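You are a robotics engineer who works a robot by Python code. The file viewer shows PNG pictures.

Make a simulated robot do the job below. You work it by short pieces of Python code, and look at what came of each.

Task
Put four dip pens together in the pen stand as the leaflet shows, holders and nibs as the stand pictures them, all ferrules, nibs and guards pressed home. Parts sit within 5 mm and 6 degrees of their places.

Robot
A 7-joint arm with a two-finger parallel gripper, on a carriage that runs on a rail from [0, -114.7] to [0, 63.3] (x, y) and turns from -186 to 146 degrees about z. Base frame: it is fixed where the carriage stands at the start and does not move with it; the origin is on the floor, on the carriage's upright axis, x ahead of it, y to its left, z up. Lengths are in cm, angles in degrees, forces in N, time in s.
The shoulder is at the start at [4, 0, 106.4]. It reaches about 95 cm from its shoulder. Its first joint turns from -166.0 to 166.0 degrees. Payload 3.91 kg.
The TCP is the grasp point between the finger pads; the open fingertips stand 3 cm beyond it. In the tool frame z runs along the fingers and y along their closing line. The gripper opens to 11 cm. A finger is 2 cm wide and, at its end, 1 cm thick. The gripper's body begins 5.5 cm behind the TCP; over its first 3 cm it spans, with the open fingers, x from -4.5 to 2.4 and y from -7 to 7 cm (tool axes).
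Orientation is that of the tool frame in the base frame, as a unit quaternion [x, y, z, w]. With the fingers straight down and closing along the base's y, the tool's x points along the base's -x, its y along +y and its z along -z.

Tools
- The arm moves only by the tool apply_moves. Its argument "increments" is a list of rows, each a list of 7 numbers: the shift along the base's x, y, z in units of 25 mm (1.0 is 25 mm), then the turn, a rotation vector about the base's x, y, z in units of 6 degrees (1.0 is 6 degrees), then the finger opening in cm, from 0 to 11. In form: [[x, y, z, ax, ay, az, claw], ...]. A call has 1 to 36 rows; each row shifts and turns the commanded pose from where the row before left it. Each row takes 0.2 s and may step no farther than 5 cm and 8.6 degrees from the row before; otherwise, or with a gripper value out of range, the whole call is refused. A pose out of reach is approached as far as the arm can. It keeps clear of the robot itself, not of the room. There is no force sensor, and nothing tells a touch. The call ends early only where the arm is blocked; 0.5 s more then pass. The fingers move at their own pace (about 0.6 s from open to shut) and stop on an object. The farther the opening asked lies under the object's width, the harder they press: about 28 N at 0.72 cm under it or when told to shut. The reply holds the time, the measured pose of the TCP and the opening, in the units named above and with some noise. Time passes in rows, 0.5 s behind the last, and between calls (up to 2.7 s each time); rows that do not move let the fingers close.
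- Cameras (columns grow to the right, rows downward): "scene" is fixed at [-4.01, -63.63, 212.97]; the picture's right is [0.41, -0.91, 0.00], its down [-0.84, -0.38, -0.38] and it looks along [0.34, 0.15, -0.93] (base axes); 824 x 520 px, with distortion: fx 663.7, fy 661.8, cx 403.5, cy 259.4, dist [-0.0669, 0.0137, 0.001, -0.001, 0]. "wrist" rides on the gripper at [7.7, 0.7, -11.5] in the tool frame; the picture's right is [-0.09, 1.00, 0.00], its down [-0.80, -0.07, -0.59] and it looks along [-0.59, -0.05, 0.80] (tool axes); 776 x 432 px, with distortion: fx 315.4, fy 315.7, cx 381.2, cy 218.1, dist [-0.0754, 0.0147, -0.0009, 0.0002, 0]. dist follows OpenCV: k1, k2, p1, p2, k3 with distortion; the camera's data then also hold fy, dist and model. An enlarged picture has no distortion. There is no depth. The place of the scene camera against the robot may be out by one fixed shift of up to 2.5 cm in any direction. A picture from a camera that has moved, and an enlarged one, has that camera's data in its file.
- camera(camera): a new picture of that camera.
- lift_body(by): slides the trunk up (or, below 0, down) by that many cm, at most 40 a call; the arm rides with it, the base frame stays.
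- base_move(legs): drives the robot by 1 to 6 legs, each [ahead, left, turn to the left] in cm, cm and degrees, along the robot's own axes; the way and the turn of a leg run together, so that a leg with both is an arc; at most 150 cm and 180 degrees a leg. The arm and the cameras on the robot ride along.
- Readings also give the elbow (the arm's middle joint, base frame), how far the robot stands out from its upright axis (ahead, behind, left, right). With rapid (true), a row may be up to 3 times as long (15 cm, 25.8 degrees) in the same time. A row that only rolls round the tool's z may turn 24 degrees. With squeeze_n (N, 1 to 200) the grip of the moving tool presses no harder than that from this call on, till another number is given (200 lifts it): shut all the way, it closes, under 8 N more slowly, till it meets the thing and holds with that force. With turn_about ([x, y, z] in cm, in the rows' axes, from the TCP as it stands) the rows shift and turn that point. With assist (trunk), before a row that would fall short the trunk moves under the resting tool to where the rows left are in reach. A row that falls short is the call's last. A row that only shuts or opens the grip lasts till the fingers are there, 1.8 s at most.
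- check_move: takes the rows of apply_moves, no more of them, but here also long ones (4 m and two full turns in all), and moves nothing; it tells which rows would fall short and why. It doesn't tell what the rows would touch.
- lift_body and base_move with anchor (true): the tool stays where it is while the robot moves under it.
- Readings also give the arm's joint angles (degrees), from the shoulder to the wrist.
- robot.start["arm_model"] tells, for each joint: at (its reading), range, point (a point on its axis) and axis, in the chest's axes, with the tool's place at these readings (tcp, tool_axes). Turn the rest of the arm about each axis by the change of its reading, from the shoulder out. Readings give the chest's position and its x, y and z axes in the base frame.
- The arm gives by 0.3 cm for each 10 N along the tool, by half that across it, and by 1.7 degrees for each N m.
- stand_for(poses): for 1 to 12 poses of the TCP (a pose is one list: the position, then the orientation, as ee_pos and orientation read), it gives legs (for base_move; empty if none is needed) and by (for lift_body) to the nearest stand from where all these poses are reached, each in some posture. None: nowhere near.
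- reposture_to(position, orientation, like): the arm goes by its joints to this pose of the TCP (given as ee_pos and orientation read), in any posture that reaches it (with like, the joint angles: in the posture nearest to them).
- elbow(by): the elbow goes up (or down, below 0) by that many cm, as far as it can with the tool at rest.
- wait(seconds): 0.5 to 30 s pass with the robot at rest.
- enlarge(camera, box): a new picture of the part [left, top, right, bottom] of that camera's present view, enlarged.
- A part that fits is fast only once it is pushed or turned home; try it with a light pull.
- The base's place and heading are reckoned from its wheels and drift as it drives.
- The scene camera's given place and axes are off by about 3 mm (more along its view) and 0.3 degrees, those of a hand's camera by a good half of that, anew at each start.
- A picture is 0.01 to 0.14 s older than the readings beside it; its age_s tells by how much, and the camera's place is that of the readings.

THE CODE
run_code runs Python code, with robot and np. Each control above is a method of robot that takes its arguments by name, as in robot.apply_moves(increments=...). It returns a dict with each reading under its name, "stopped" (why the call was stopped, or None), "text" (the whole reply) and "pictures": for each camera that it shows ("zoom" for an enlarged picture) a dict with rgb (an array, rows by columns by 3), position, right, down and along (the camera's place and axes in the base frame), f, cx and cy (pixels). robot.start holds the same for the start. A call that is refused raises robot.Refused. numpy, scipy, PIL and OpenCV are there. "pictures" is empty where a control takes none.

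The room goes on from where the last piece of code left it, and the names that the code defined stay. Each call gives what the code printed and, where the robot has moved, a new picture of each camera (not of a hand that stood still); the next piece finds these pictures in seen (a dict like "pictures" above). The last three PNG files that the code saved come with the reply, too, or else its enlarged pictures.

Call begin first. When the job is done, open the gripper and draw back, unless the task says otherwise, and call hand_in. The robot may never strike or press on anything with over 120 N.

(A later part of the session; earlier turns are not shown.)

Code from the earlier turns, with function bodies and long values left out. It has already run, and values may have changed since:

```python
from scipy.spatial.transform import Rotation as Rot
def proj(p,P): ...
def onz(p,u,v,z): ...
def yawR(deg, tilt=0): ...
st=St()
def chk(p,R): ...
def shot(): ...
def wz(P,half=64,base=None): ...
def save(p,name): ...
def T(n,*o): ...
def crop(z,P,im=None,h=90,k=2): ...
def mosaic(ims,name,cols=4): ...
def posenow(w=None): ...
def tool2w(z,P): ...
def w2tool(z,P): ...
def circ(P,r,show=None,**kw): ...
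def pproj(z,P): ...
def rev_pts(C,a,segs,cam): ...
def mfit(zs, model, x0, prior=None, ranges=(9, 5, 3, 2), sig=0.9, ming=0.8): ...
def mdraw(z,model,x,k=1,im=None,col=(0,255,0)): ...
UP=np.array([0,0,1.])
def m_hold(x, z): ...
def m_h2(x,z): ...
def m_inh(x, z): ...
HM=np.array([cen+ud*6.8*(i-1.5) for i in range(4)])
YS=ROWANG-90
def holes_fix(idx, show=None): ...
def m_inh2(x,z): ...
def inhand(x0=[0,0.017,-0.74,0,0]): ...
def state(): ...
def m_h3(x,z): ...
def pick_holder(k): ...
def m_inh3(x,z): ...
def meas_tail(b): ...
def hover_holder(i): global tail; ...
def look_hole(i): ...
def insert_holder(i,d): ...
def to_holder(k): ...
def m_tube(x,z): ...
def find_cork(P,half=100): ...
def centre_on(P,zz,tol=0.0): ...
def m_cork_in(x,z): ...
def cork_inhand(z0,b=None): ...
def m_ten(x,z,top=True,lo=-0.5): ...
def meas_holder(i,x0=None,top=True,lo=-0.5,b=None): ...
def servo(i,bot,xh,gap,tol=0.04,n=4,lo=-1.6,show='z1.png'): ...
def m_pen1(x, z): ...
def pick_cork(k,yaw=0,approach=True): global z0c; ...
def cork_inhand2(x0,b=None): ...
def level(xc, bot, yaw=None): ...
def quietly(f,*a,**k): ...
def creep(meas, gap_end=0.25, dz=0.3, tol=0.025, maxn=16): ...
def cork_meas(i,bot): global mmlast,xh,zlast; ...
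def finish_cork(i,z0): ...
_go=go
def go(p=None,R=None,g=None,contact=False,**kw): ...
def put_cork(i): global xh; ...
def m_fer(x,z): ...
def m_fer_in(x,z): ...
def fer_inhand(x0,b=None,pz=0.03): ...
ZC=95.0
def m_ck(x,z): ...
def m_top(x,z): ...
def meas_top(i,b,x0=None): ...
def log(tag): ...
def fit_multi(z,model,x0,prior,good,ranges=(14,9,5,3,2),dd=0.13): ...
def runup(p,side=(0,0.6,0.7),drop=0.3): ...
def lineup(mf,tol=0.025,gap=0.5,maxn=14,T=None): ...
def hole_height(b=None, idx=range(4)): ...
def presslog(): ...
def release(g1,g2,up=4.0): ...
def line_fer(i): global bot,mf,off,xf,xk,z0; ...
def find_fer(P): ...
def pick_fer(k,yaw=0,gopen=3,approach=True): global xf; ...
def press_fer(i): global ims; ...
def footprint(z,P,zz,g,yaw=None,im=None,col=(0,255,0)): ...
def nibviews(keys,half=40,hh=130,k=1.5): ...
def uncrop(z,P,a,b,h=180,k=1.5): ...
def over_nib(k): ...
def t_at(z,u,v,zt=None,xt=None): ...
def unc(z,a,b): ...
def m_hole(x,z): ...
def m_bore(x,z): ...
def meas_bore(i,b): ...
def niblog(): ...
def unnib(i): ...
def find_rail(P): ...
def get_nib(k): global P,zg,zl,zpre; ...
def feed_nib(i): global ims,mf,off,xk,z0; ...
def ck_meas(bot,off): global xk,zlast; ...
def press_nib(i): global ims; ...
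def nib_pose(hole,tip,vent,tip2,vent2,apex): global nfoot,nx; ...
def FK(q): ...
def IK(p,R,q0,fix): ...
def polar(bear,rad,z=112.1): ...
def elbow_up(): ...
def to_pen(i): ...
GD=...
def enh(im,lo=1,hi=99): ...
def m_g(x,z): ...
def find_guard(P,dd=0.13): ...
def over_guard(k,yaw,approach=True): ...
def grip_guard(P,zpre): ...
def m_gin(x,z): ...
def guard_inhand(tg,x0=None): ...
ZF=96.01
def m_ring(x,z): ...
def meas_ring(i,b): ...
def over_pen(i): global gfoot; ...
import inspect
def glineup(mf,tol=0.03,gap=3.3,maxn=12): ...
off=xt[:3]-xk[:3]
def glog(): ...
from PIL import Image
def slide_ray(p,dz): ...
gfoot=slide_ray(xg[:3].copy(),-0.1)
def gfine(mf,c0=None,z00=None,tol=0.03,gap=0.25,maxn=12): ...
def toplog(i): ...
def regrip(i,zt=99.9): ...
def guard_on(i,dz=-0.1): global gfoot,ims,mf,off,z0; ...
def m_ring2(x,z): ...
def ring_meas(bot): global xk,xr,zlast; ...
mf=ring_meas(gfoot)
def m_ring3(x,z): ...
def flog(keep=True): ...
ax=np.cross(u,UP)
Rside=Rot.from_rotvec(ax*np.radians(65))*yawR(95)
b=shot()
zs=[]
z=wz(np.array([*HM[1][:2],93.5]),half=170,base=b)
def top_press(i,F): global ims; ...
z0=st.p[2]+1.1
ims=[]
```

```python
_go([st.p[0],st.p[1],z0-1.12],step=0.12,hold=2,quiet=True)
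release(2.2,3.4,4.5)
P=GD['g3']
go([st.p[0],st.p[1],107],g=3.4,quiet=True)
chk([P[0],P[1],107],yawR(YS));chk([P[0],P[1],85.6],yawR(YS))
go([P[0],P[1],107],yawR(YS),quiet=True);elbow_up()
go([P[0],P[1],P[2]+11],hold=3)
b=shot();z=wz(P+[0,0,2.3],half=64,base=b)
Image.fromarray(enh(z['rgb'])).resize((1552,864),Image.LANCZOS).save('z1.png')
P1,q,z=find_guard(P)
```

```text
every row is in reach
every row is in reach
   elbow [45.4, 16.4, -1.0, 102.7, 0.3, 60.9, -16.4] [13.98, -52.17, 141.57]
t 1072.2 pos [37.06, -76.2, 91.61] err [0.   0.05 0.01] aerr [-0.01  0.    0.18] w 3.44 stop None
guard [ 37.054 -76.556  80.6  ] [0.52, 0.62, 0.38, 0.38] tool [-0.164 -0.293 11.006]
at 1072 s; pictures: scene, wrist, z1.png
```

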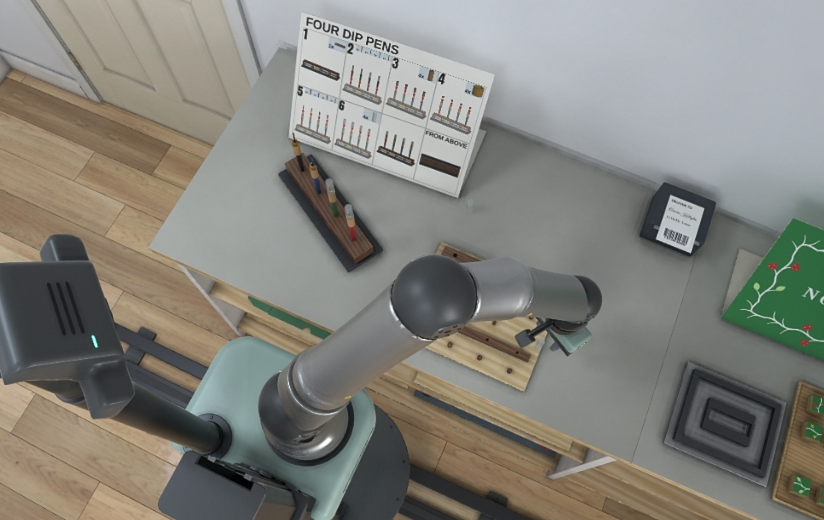

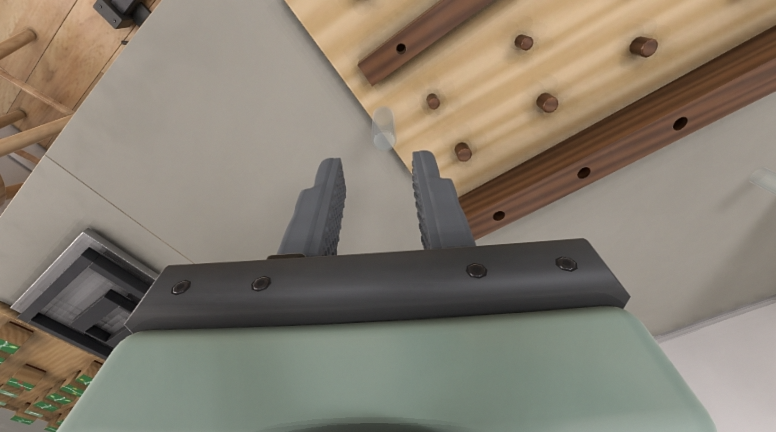

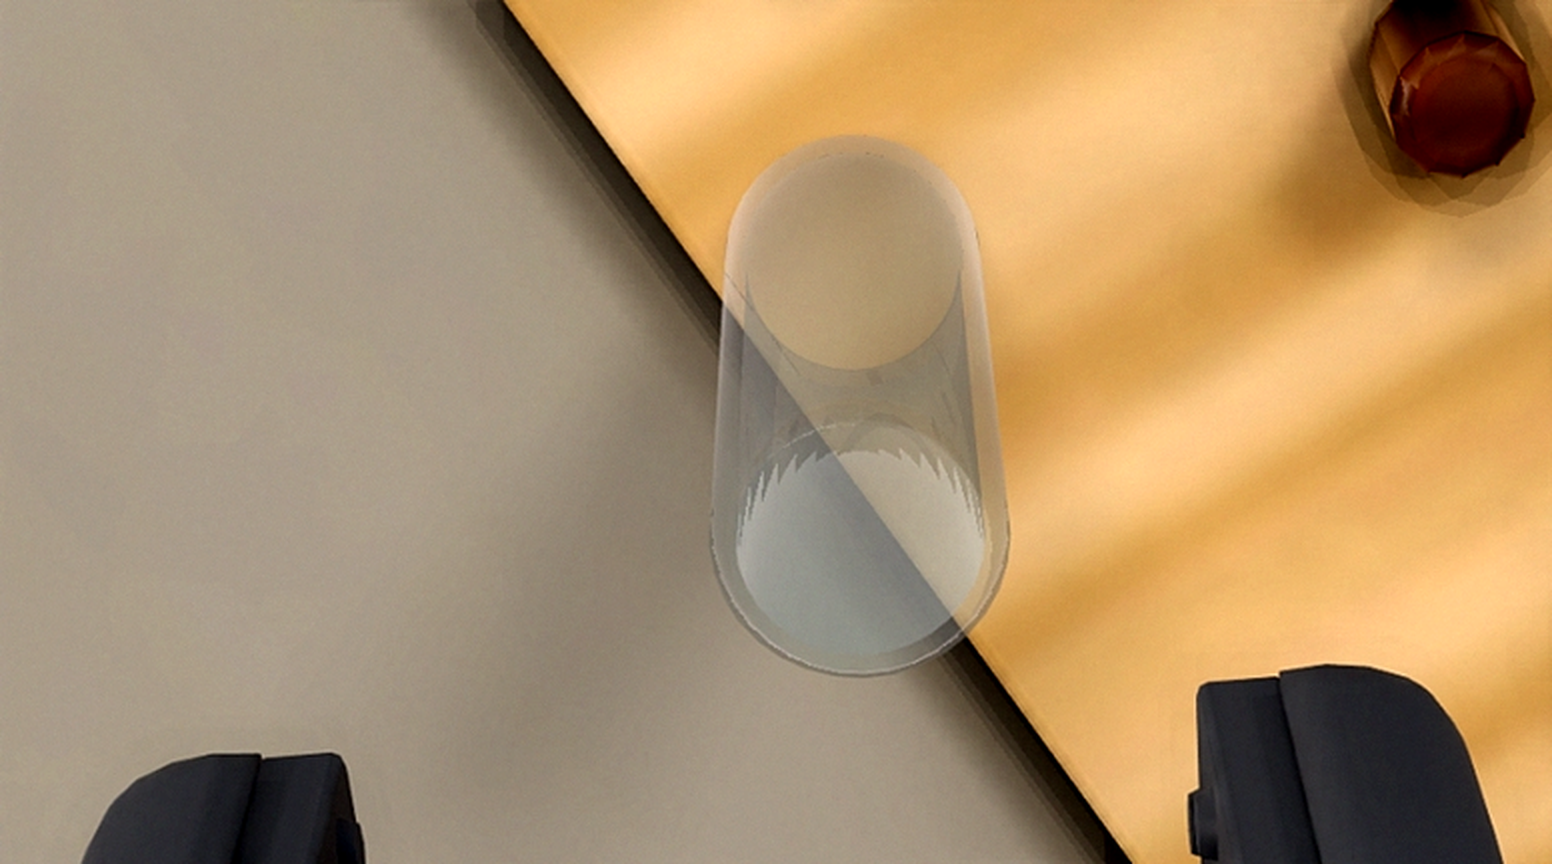

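```python
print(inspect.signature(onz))
Pn=onz(z,426,131,80.6) if len(inspect.signature(onz).parameters)==4 else onz(z,(426,131),80.6)
print(Pn)
GD['g3']=np.array(Pn).ravel()
P,zpre=over_guard('g3',YS,approach=False)
```

```text
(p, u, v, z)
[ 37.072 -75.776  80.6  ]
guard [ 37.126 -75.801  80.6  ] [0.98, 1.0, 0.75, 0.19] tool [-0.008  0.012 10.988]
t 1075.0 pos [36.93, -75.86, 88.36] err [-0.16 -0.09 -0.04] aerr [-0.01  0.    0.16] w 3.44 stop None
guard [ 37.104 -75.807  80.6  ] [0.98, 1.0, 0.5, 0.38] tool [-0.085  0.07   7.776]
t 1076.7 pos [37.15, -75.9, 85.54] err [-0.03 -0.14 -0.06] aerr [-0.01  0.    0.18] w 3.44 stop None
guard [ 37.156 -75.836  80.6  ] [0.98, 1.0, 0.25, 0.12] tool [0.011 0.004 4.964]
at 1077 s; pictures: scene, wrist, z1.png
```

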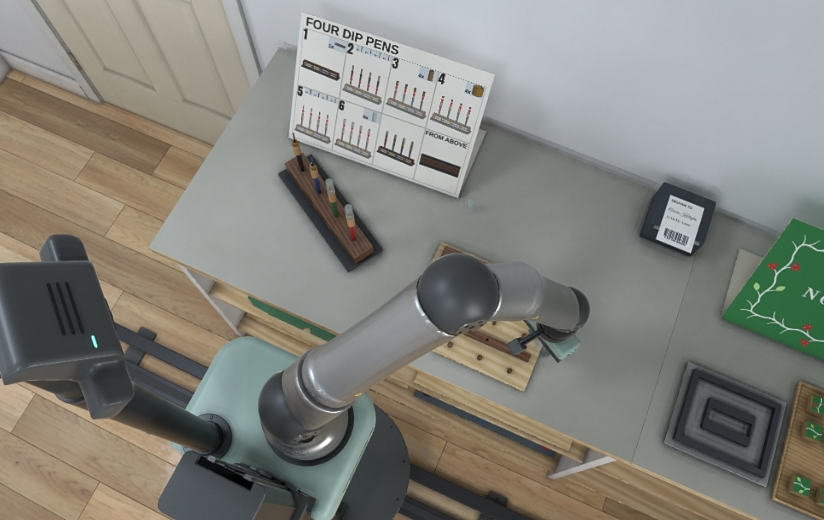

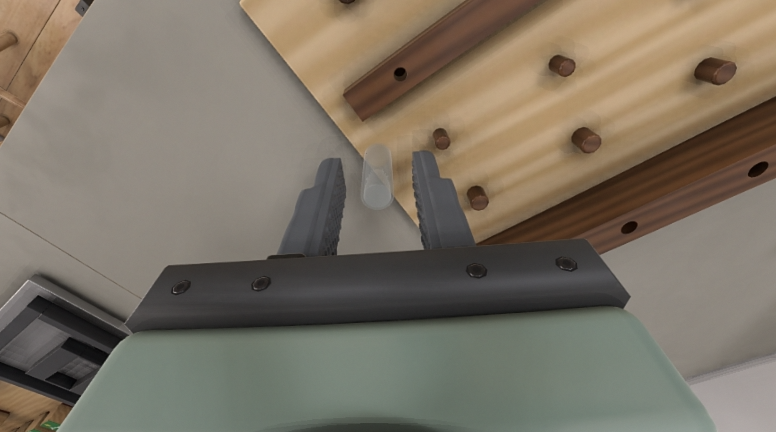

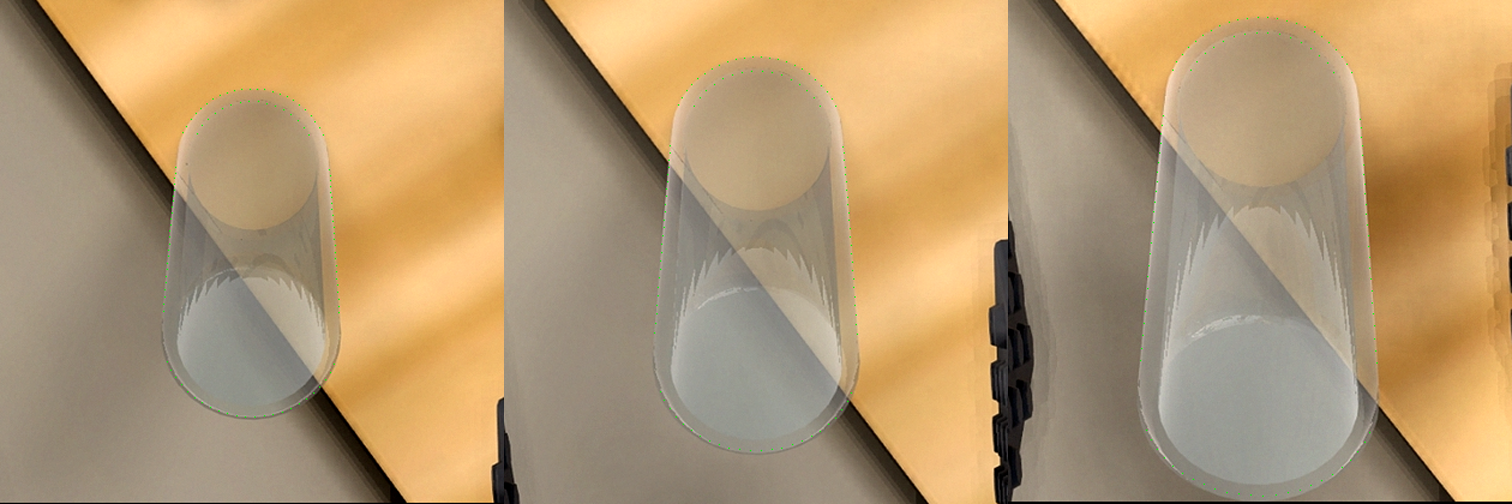

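```python
tg=grip_guard(P,zpre);print(tg)
xg,zgi=guard_inhand(tg)
save(mdraw(zgi,m_gin,xg,2),'z1.png')
over_pen(2)
b=shot();xt,xk,z=meas_ring(2,b)
```

```text
t 1079.7 pos [37.15, -75.91, 85.55] err [-0.03 -0.12 -0.04] aerr [-0.    0.    0.16] w 1.44 stop None
   elbow [4.9, 0.6, 32.0, 121.1, -0.3, 58.3, 57.5] [7.77, -40.24, 144.17]
t 1086.7 pos [36.69, -24.85, 108.08] err [0.01 0.13 0.07] aerr [0.   0.   0.21] w 1.44 stop None
[0.011 0.004 4.964]
 guard in hand [0.018 0.016 4.964 0.001 0.004 0.763 0.652 4.205] [[1.0, 1.0, 0.8, 0.96]]
   elbow [-11.0, 19.4, 18.1, 97.8, -6.5, 63.8, 61.7] [19.66, -37.54, 141.12]
t 1090.4 pos [48.7, -20.25, 106.15] err [-0.04  0.01 -0.02] aerr [ 0.1  -0.03 -0.22] w 1.44 stop None
 ring [ 48.667 -20.341  96.01 ] [[0.88, 1.0, 0.88, 1.0, 1.0]] cork [ 48.652 -20.285  95.   ] [1.0, 1.0, 1.0] off [ 0.016 -0.056  1.01 ]
at 1090 s; pictures: scene, wrist, z1.png, z2.png
```

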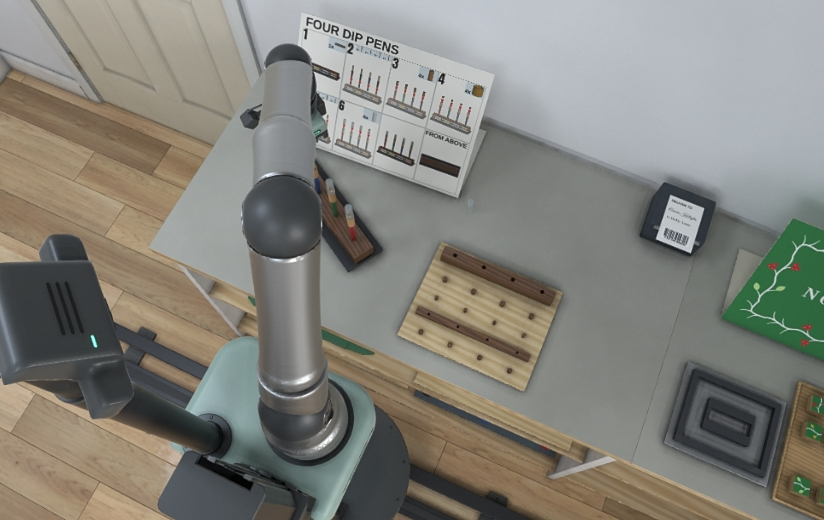

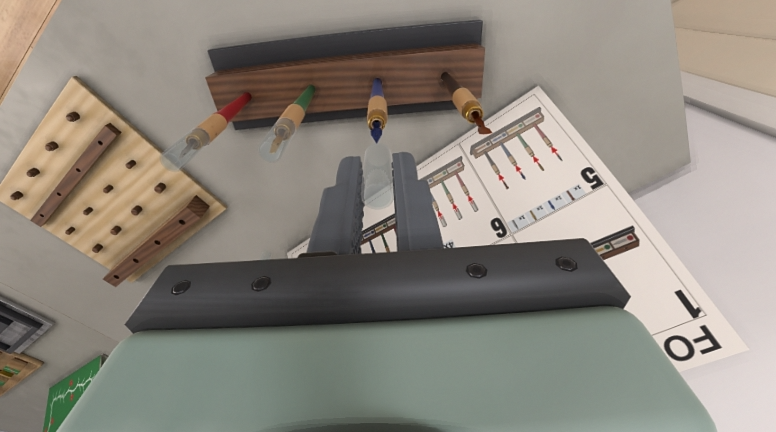

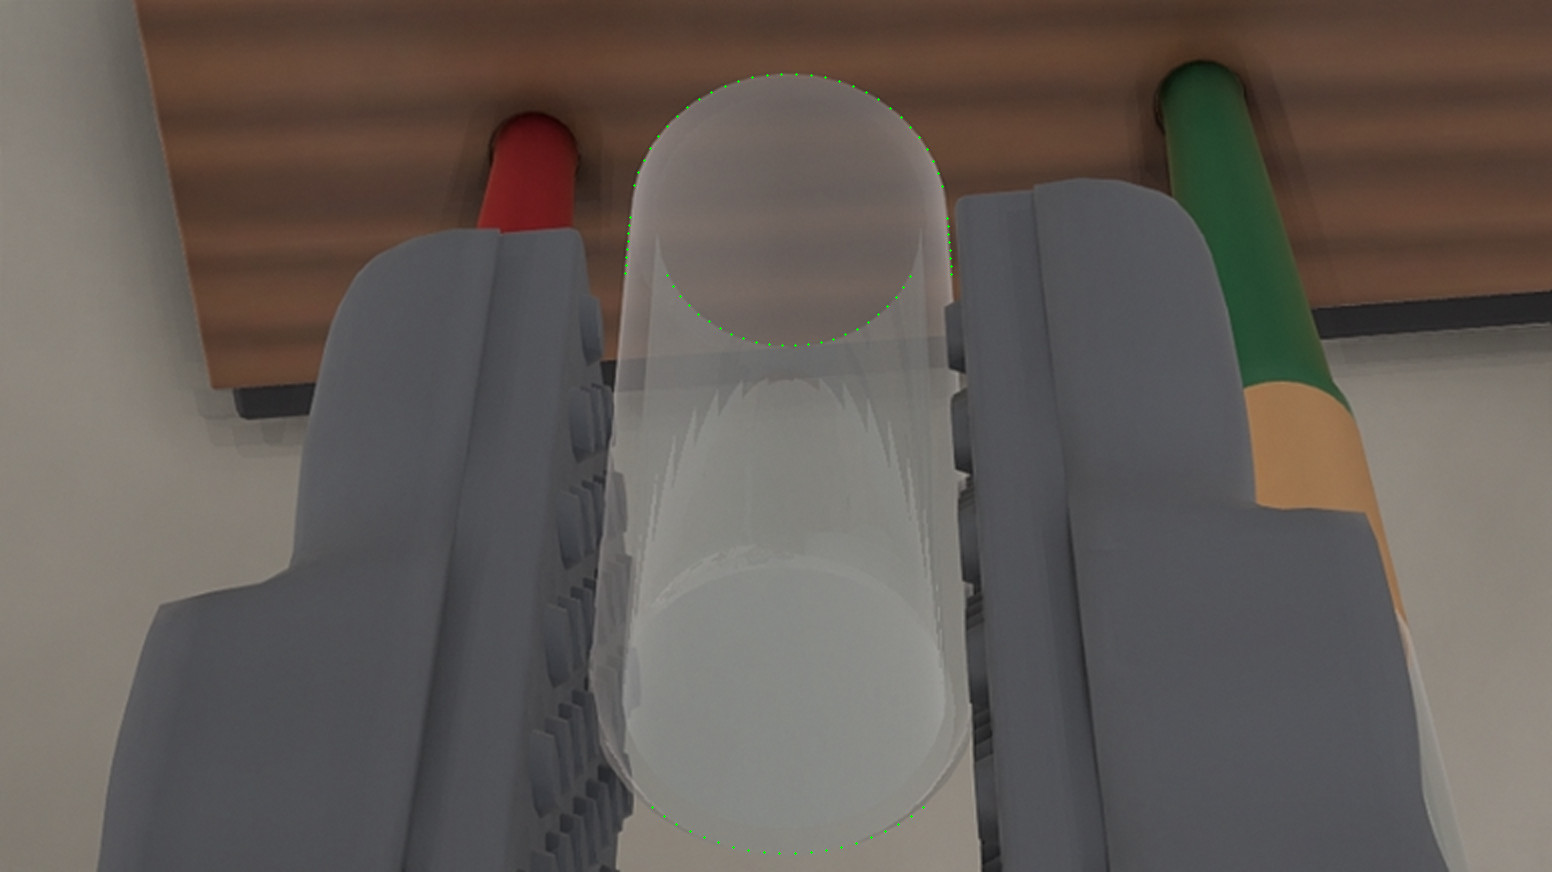

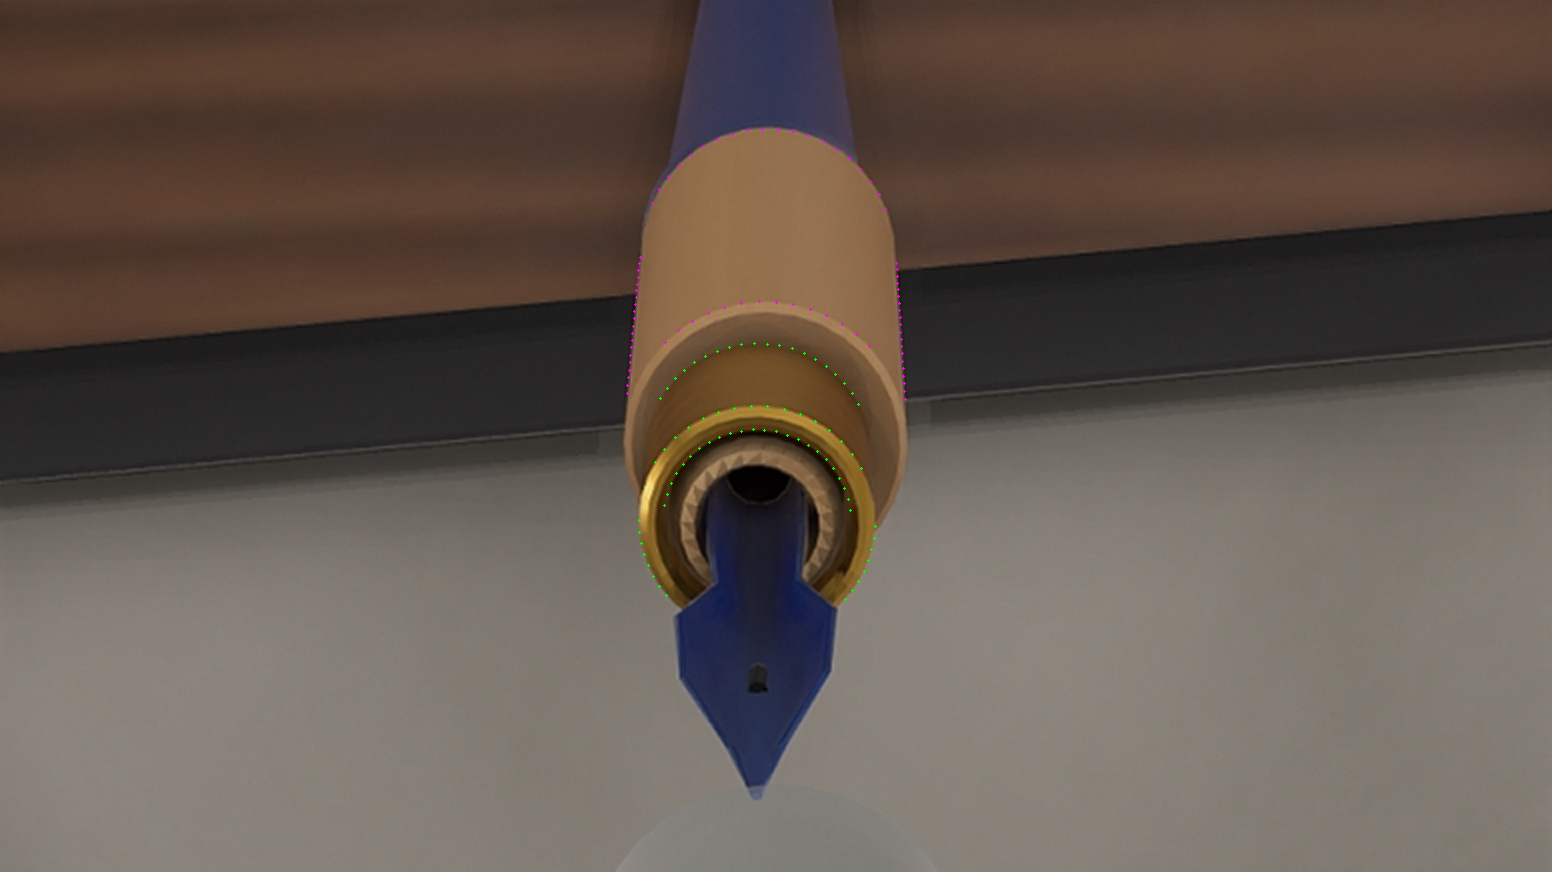

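```python
def feed_guard():
    global ims
    ims=[];l0=glog();ok=True
    for dep in (0.2,0.55):
        _go([st.p[0],st.p[1],z0-dep],step=0.12,hold=1,quiet=True);lag=glog()
        if lag-l0>0.15: ok=False;break
    mosaic(ims,'z1.png',3);return ok
def guard_on(i,dz=-0.1):
    global gfoot,off,mf,z0,ims
    gfoot=slide_ray(xg[:3].copy(),dz);off=xt[:3]-xk[:3];mf=ck_meas(gfoot,off)
    z0=glineup(mf,tol=0.06)
    for gap in (2.0,1.0,0.2):
        _go([st.p[0],st.p[1],z0+gap],step=0.15,hold=1,quiet=True)
        d=mf();print(gap,d.round(3));assert np.hypot(*d[:2])<0.15
    mf=ring_meas(gfoot)
    z0=gfine(mf,tol=0.02,gap=0.2,maxn=16);print(z0,st.p)
    return feed_guard()
print(guard_on(2))
```

```text
try 0 [ 0.087  0.07  -3.287]
  try 1 [-0.011  0.024 -3.306]
2.0 [-0.029  0.013 -2.049]
1.0 [-0.061 -0.002 -1.077]
0.2 [-0.095  0.034 -0.216]
   [cork [-0.094  0.032] ring [-0.092  0.031] [0.95 1.   0.92] ]   [cork [0.031 0.032] ring [0.04  0.025] [1.   1.   0.83] ]  try 0 [ 0.04   0.025 -0.297]
   [cork [ 0.007 -0.014] ring [ 0.015 -0.018] [1.   1.   0.92] ]  try 1 [ 0.015 -0.018 -0.171]
   [cork [ 0.035 -0.008] ring [ 0.042 -0.014] [1.   1.   0.92] ]  try 2 [ 0.042 -0.014 -0.186]
   [cork [0.005 0.017] ring [0.01  0.013] [1. 1. 1.] ]  try 3 [ 0.01   0.013 -0.138]
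100.851564901441 [ 48.764 -20.298 101.039]
cmd depth -0.19  meas lag -0.05  seen lag 0.01  w 1.43
cmd depth 0.20  meas lag -0.12  seen lag -0.01  w 1.43
cmd depth 0.55  meas lag 0.03  seen lag -0.01  w 1.43
True
at 1114 s; pictures: scene, wrist, z1.png
```

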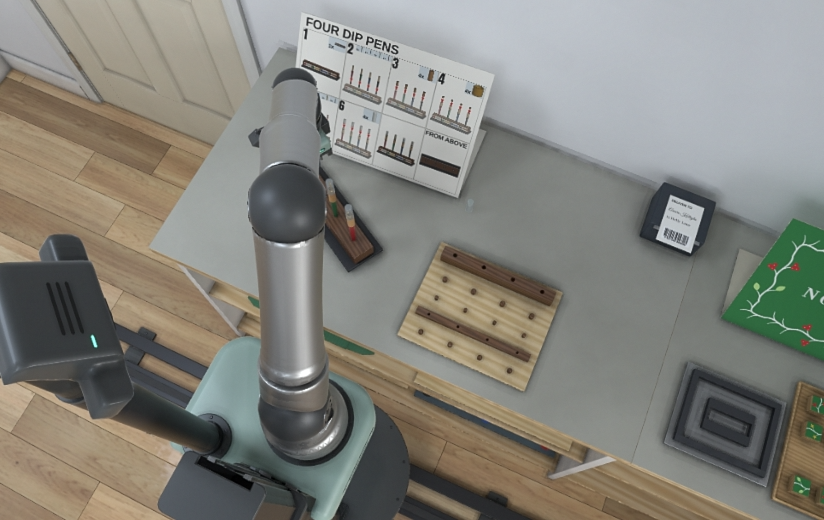

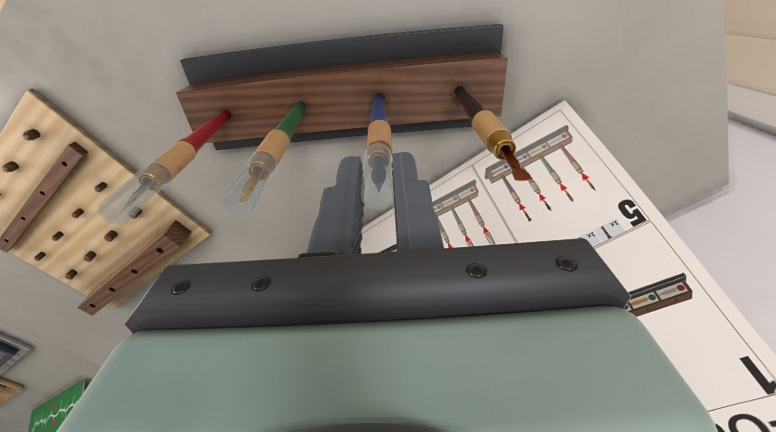

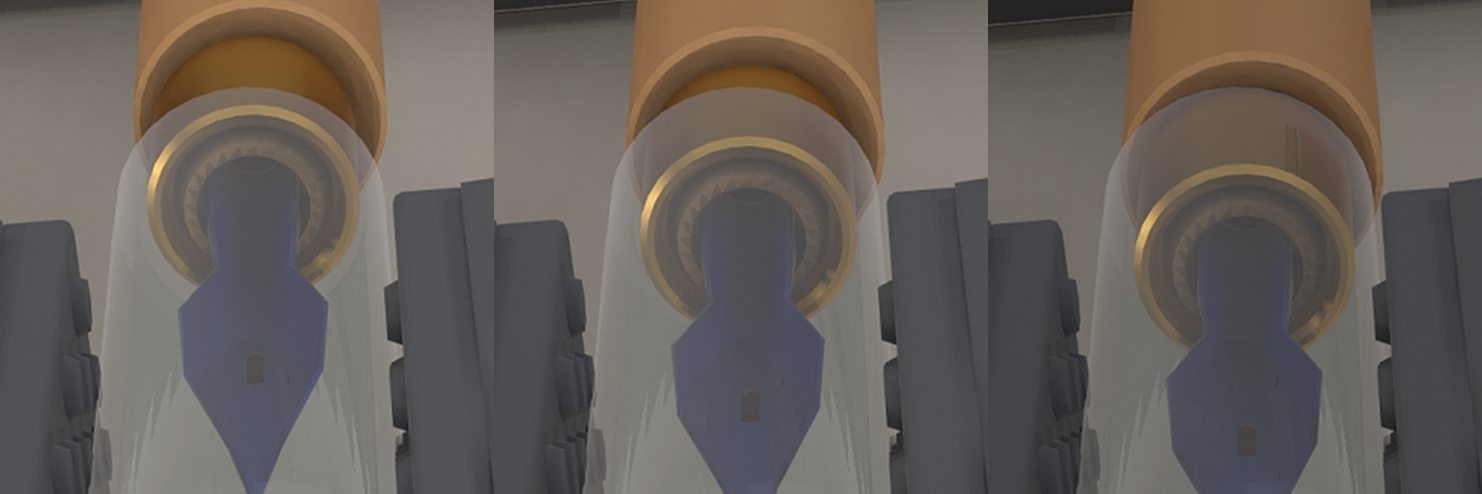

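```python
ims=[]
_go(hold=2,squeeze_n=200,quiet=True)
for dep in (0.9,1.05,1.2,1.5,1.8,1.4,1.15,1.0,0.85,0.7,0.55):
    _go([st.p[0],st.p[1],z0-dep],step=0.12,hold=1 if dep<1.7 else 5,quiet=True);flog(dep in (1.05,1.2,1.8,1.15,0.85,0.55))
mosaic(ims,'z1.png',4)
```

```text
cmd 0.90  seen depth 0.89 lag 0.01 (-0.18) | ring: app.depth 0.96  y 0.020 q 3.0
cmd 1.05  seen depth 0.98 lag 0.07 (-0.07) | ring: app.depth 1.03  y 0.030 q 3.0
cmd 1.20  seen depth 0.99 lag 0.21 (0.17) | ring: app.depth 1.04  y 0.042 q 3.0
cmd 1.50  seen depth 1.02 lag 0.48 (0.43) | ring: app.depth 1.06  y 0.043 q 3.0
cmd 1.80  seen depth 1.06 lag 0.74 (0.81) | ring: app.depth 1.11  y 0.049 q 2.6
cmd 1.40  seen depth 1.02 lag 0.38 (0.45) | ring: app.depth 1.06  y 0.033 q 3.0
cmd 1.15  seen depth 0.99 lag 0.16 (0.11) | ring: app.depth 1.00  y 0.016 q 3.0
cmd 1.00  seen depth 0.98 lag 0.02 (-0.02) | ring: app.depth 0.98  y 0.011 q 3.0
cmd 0.85  seen depth 0.94 lag -0.09 (-0.15) | ring: app.depth 1.00  y 0.005 q 3.0
cmd 0.70  seen depth 0.76 lag -0.06 (-0.01) | ring: app.depth 0.84  y -0.029 q 1.2
cmd 0.55  seen depth 0.60 lag -0.05 (-0.02) | ring: app.depth 0.74  y 0.041 q 3.0
at 1125 s; pictures: scene, wrist, z1.png
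```

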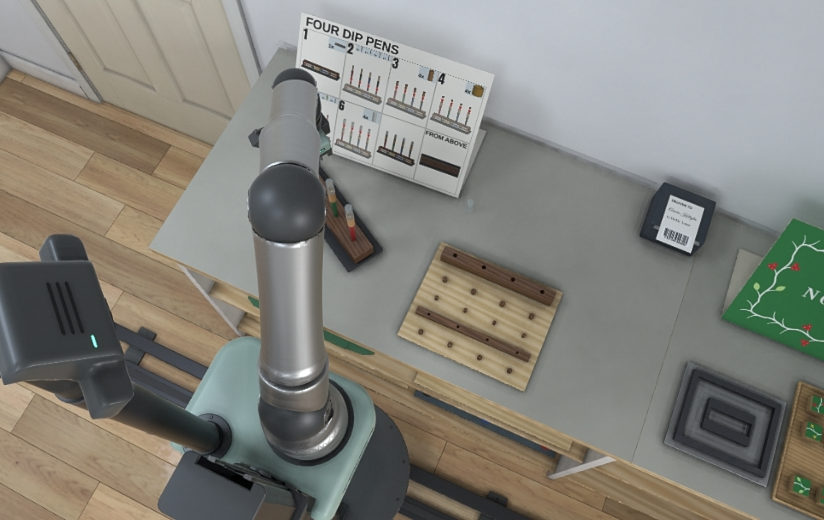

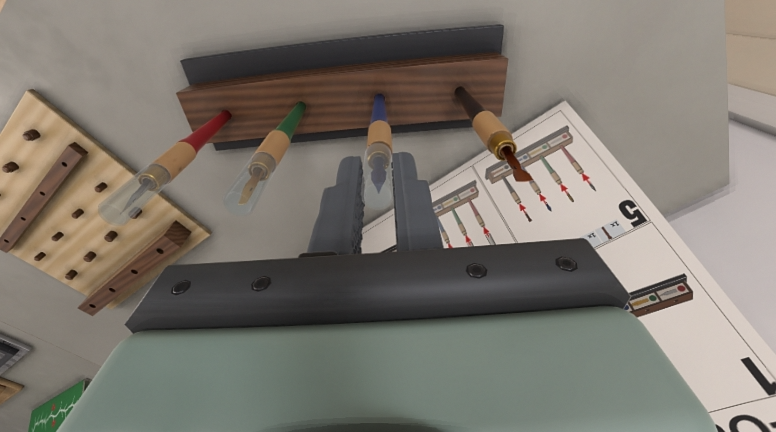

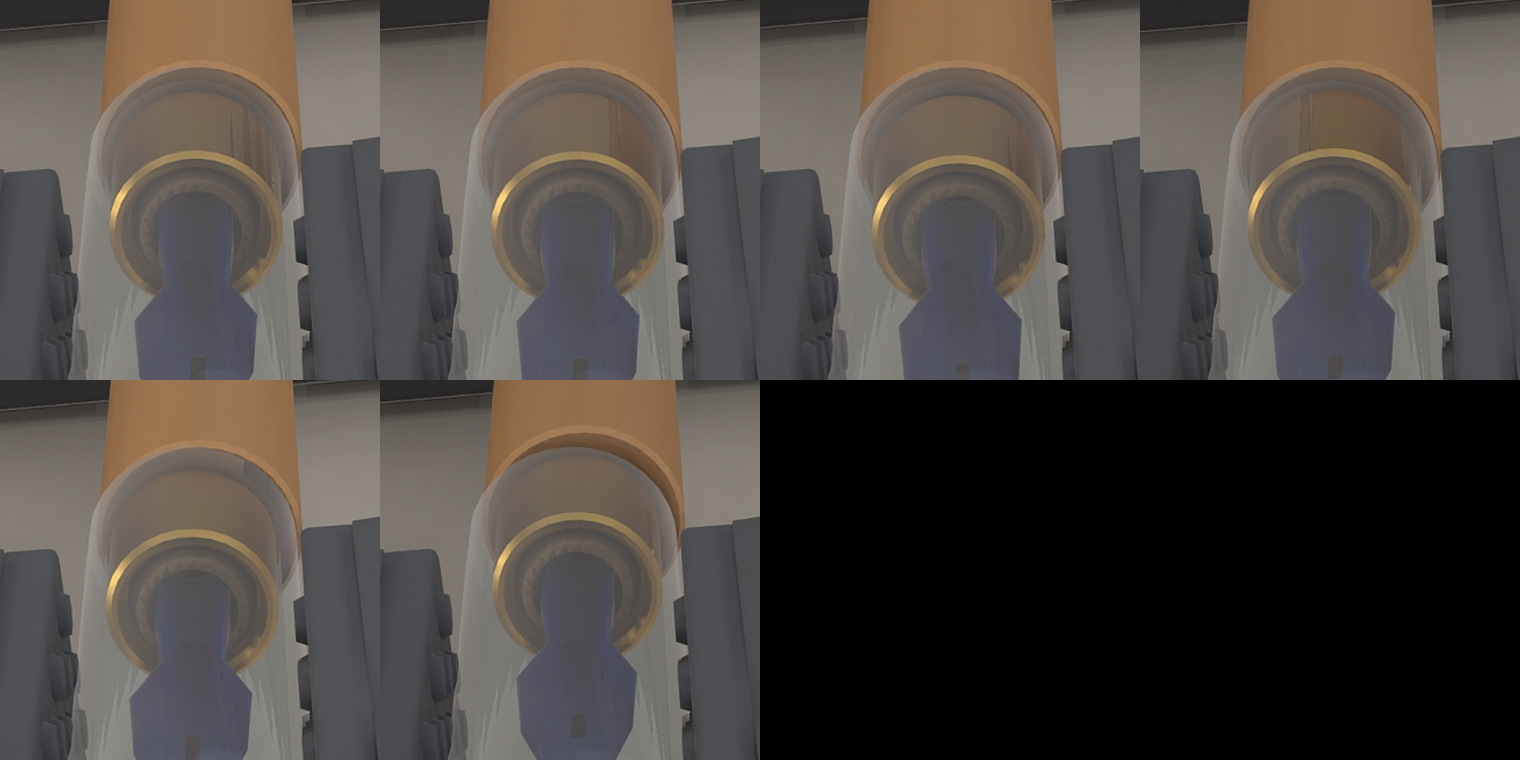

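```python
ims=[]
for dep in (1.0,1.2,1.6,1.12):
    _go([st.p[0],st.p[1],z0-dep],step=0.12,hold=2,quiet=True);flog()
release(2.2,3.4,4.5)
go([st.p[0],st.p[1],105],quiet=True);go([HM[1][0],HM[1][1],105],g=0,quiet=True)
top_press(1,20)
def side_view(name=('z1.png','z3.png')):
    global bside
    go([st.p[0],st.p[1],108],quiet=True)
    go([45,-44,108],quiet=True);go(R=yawR(95),g=9,quiet=True)
    go([44,-44,108],Rside,quiet=True);go([44,-43,97.4],step=2,quiet=True);go([44,-39.5,97.4],step=1,hold=3)
    bside=shot();out=[]
    for i in range(4):
        P=np.array([*HM[i][:2],95.5]);dist=np.linalg.norm(P-bside['position'])
        z=wz(P,half=int(round(36*21/dist)),base=bside)
        im=np.ascontiguousarray(enh(z['rgb'])[::-1,::-1]);h,w=im.shape[:2]
        out.append(np.array(Image.fromarray(im[:,w//2-200:w//2+200]).resize((700,756),Image.LANCZOS)))
    Image.fromarray(np.hstack(out[:2])).save(name[0]);Image.fromarray(np.hstack(out[2:])).save(name[1])
def side_back():
    go([44,-44,98],step=2,quiet=True);go([45,-44,108],step=2.5,quiet=True)
    go(R=yawR(95),quiet=True);go(R=yawR(YS),g=3.4,quiet=True)
side_view()
```

```text
cmd 1.00  seen depth 0.95 lag 0.05 (0.03) | ring: app.depth 0.99  y -0.009 q 3.0
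cmd 1.20  seen depth 0.99 lag 0.21 (0.20) | ring: app.depth 1.01  y 0.000 q 3.0
cmd 1.60  seen depth 1.04 lag 0.56 (0.53) | ring: app.depth 1.08  y 0.029 q 2.8
cmd 1.12  seen depth 0.97 lag 0.15 (0.16) | ring: app.depth 0.99  y -0.021 q 3.0
[ 45.281 -26.038  95.   ] [0.97, 0.95, 0.43]
cmd z 102.80  seen z 102.73  meas lag -0.08  seen lag -0.07
cmd z 102.34  seen z 102.42  meas lag 0.13  seen lag 0.08
cmd z 102.19  seen z 102.40  meas lag 0.27  seen lag 0.21
cmd z 102.04  seen z 102.38  meas lag 0.40  seen lag 0.34
cmd z 101.89  seen z 102.35  meas lag 0.43  seen lag 0.46
cmd z 102.90  seen z 102.79  meas lag -0.17  seen lag -0.11
t 1159.0 pos [44.03, -39.61, 97.35] err [ 0.03 -0.11 -0.05] aerr [-0.09  0.05  0.03] w 8.96 stop None
at 1159 s; pictures: scene, wrist, z2.png, z1.png, z3.png
```

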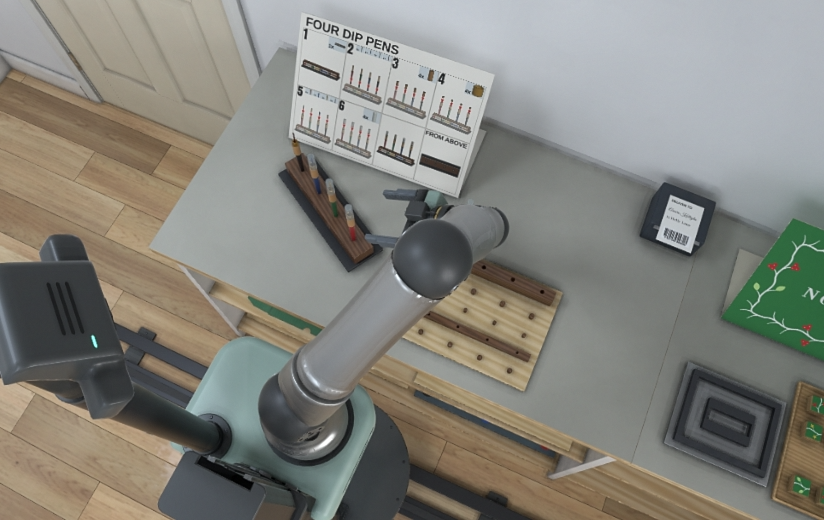

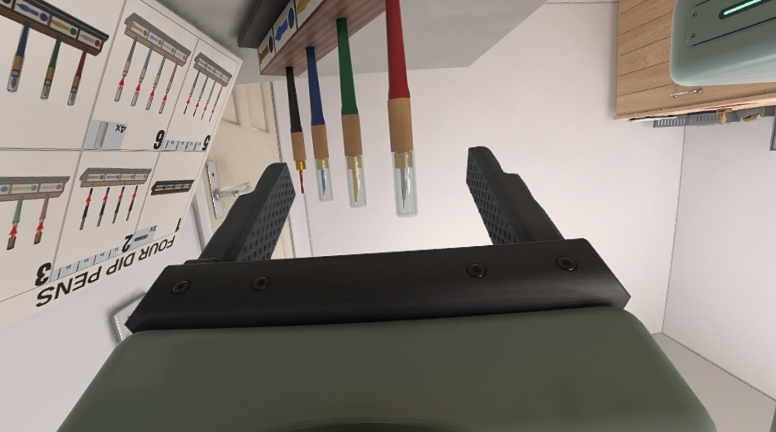

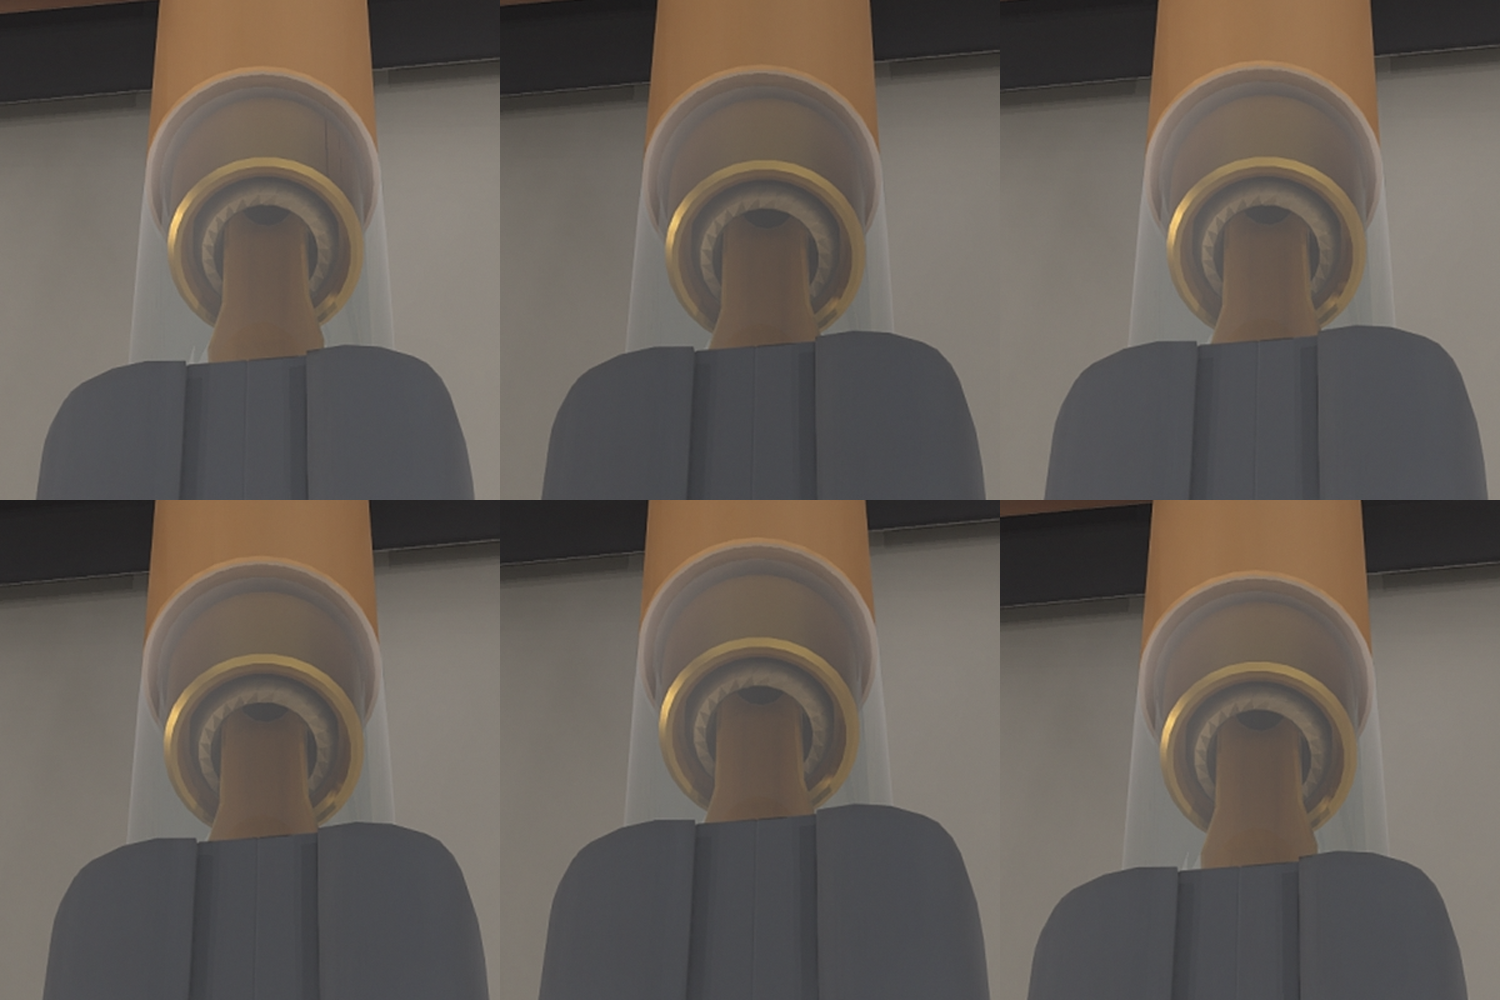

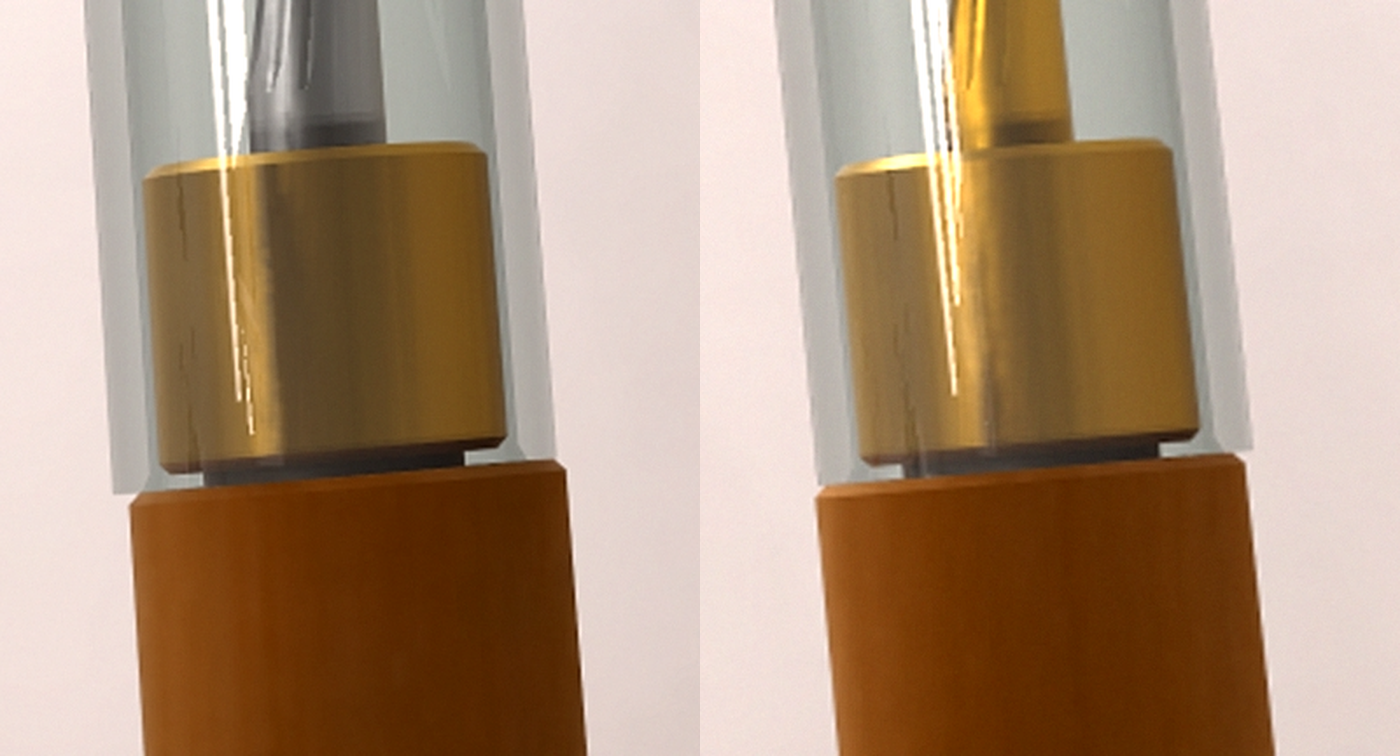

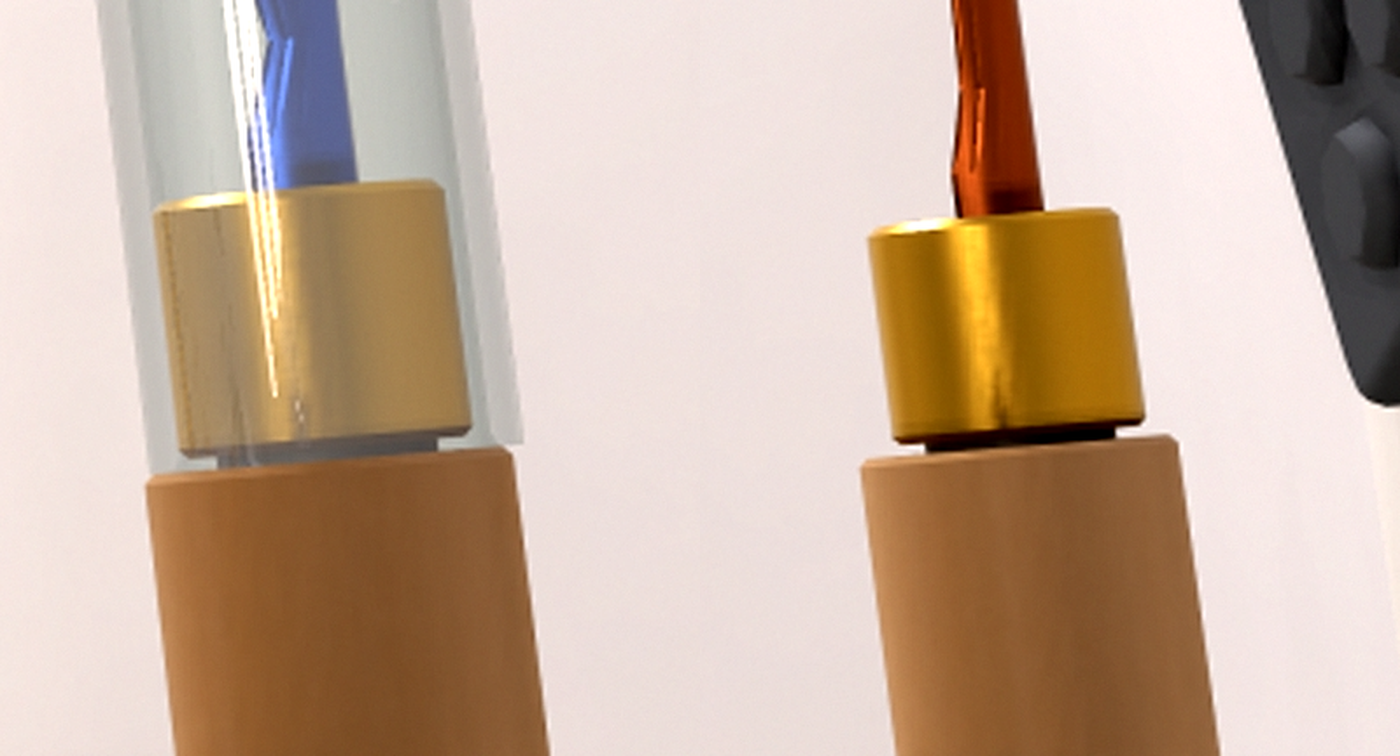

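```python
def m_gw(x,z):
    a=np.array([x[3],x[4],1.]);a/=np.linalg.norm(a)
    return x[:3],a,[('side',0.3,2.0,x[5],x[5],14),('side',2.2,4.0,x[5],x[5],14)]
def m_fside(x,z):
    return x[:3],UP,[('side',-0.9,-0.05,x[3],x[3],14)]
def side_off(i,b):
    P=np.array([*HM[i][:2],96.8]);dist=np.linalg.norm(P-b['position'])
    z=wz(P,half=int(round(68*21/dist)),base=b)
    v=P-b['position'];v[2]=0;v/=np.linalg.norm(v);s=np.cross(v,UP)
    out=[]
    g=z['rgb'].astype(float)
    for h,rad,rng in ((95.35,0.6,0.06),(95.85,0.6,0.06),(95.35,0.76,0.07),(95.85,0.76,0.07),(98.6,0.76,0.07)):
        out.append((h,rad))
    return z,v,s
from scipy.ndimage import map_coordinates,gaussian_filter1d
def prof(z,C,s,hs,L=1.3,n=1301):
    t=np.linspace(-L,L,n);acc=0
    for h in hs:
        pts=np.array([C[0],C[1],h])+t[:,None]*s
        uv=pproj(z,pts) if False else proj(z,pts)
        acc=acc+np.stack([map_coordinates(z['rgb'][...,c].astype(float),[uv[:,1],uv[:,0]],order=1) for c in range(3)],1)
    return t,acc/len(hs)
def edge(t,p,c,r):
    g=np.linalg.norm(gaussian_filter1d(p,4,axis=0,order=1),axis=1);m=np.abs(t-c)<r
    k=np.argmax(g*m);return t[k]
for i in range(3):
    z,v,s=side_off(i,bside)
    t,p=prof(z,HM[i],s,np.linspace(95.3,95.85,12))
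    yel=p[:,0]-p[:,2];idx=np.where(yel>0.5*(np.percentile(yel,90)+np.percentile(yel,10)))[0];c=(t[idx[0]]+t[idx[-1]])/2
    fl,fr=edge(t,yel[:,None],c-0.6,0.08),edge(t,yel[:,None],c+0.6,0.08);c=(fl+fr)/2
    gl,gr=edge(t,p,c-0.77,0.06),edge(t,p,c+0.77,0.06)
    t,p2=prof(z,HM[i],s,np.linspace(98.2,98.8,12));tl,tr=edge(t,p2,c-0.77,0.08),edge(t,p2,c+0.77,0.08)
    print(i,'ferrule c %.3f w %.3f | guard off %.3f w %.3f | top off %.3f'%(c,fr-fl,(gl+gr)/2-c,gr-gl,(tl+tr)/2-c))
side_back()
def top_off(i):
    go([HM[i][0],HM[i][1],104.0],g=3.4,hold=3,quiet=True)
    b=shot();z=wz(np.array([*HM[i][:2],96.3]),half=52,base=b)
    xc,qc=fit_multi(z,m_ck,[HM[i][0],HM[i][1],ZC],np.array([1,1,.001]),0.8);best=None
    for dx,dy in [(0,0),(.05,0),(-.05,0),(0,.05),(0,-.05)]:
        xr,qr=mfit(z,m_ring2,[xc[0]+dx,xc[1]+dy,ZF],prior=np.array([1,1,.001]),ranges=(4,3,2))
        if best is None or sum(qr[0])>best[0]: best=(sum(qr[0]),xr)
    xr=best[1];s=z['tR'].apply([0,1,0])
    t,p=prof(z,xr,s,[95.9,96.0,96.1]);gl,gr=edge(t,p,-0.77,0.06),edge(t,p,0.77,0.06)
    print(i,'ring q %.1f'%best[0],'guard off %.3f w %.3f'%((gl+gr)/2,gr-gl))
    return crop(z,xr+[0,0,0.3],enh(z['rgb']),200,1.25)
go([HM[0][0],HM[0][1],108],quiet=True);elbow_up()
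ims=[top_off(i) for i in range(3)];mosaic(ims,'z1.png',3)
```

```text
0 ferrule c -0.052 w 1.184 | guard off 0.002 w 1.520 | top off -0.004
1 ferrule c -0.047 w 1.182 | guard off 0.010 w 1.518 | top off 0.006
2 ferrule c -0.033 w 1.186 | guard off 0.036 w 1.518 | top off 0.030
   elbow [-2.2, 4.1, 12.9, 117.5, -1.2, 58.4, 45.9] [10.41, -40.92, 143.95]
0 ring q 3.0 guard off -0.008 w 1.540
1 ring q 3.0 guard off -0.020 w 1.544
2 ring q 3.0 guard off 0.007 w 1.542
at 1172 s; pictures: scene, wrist, z1.png
```

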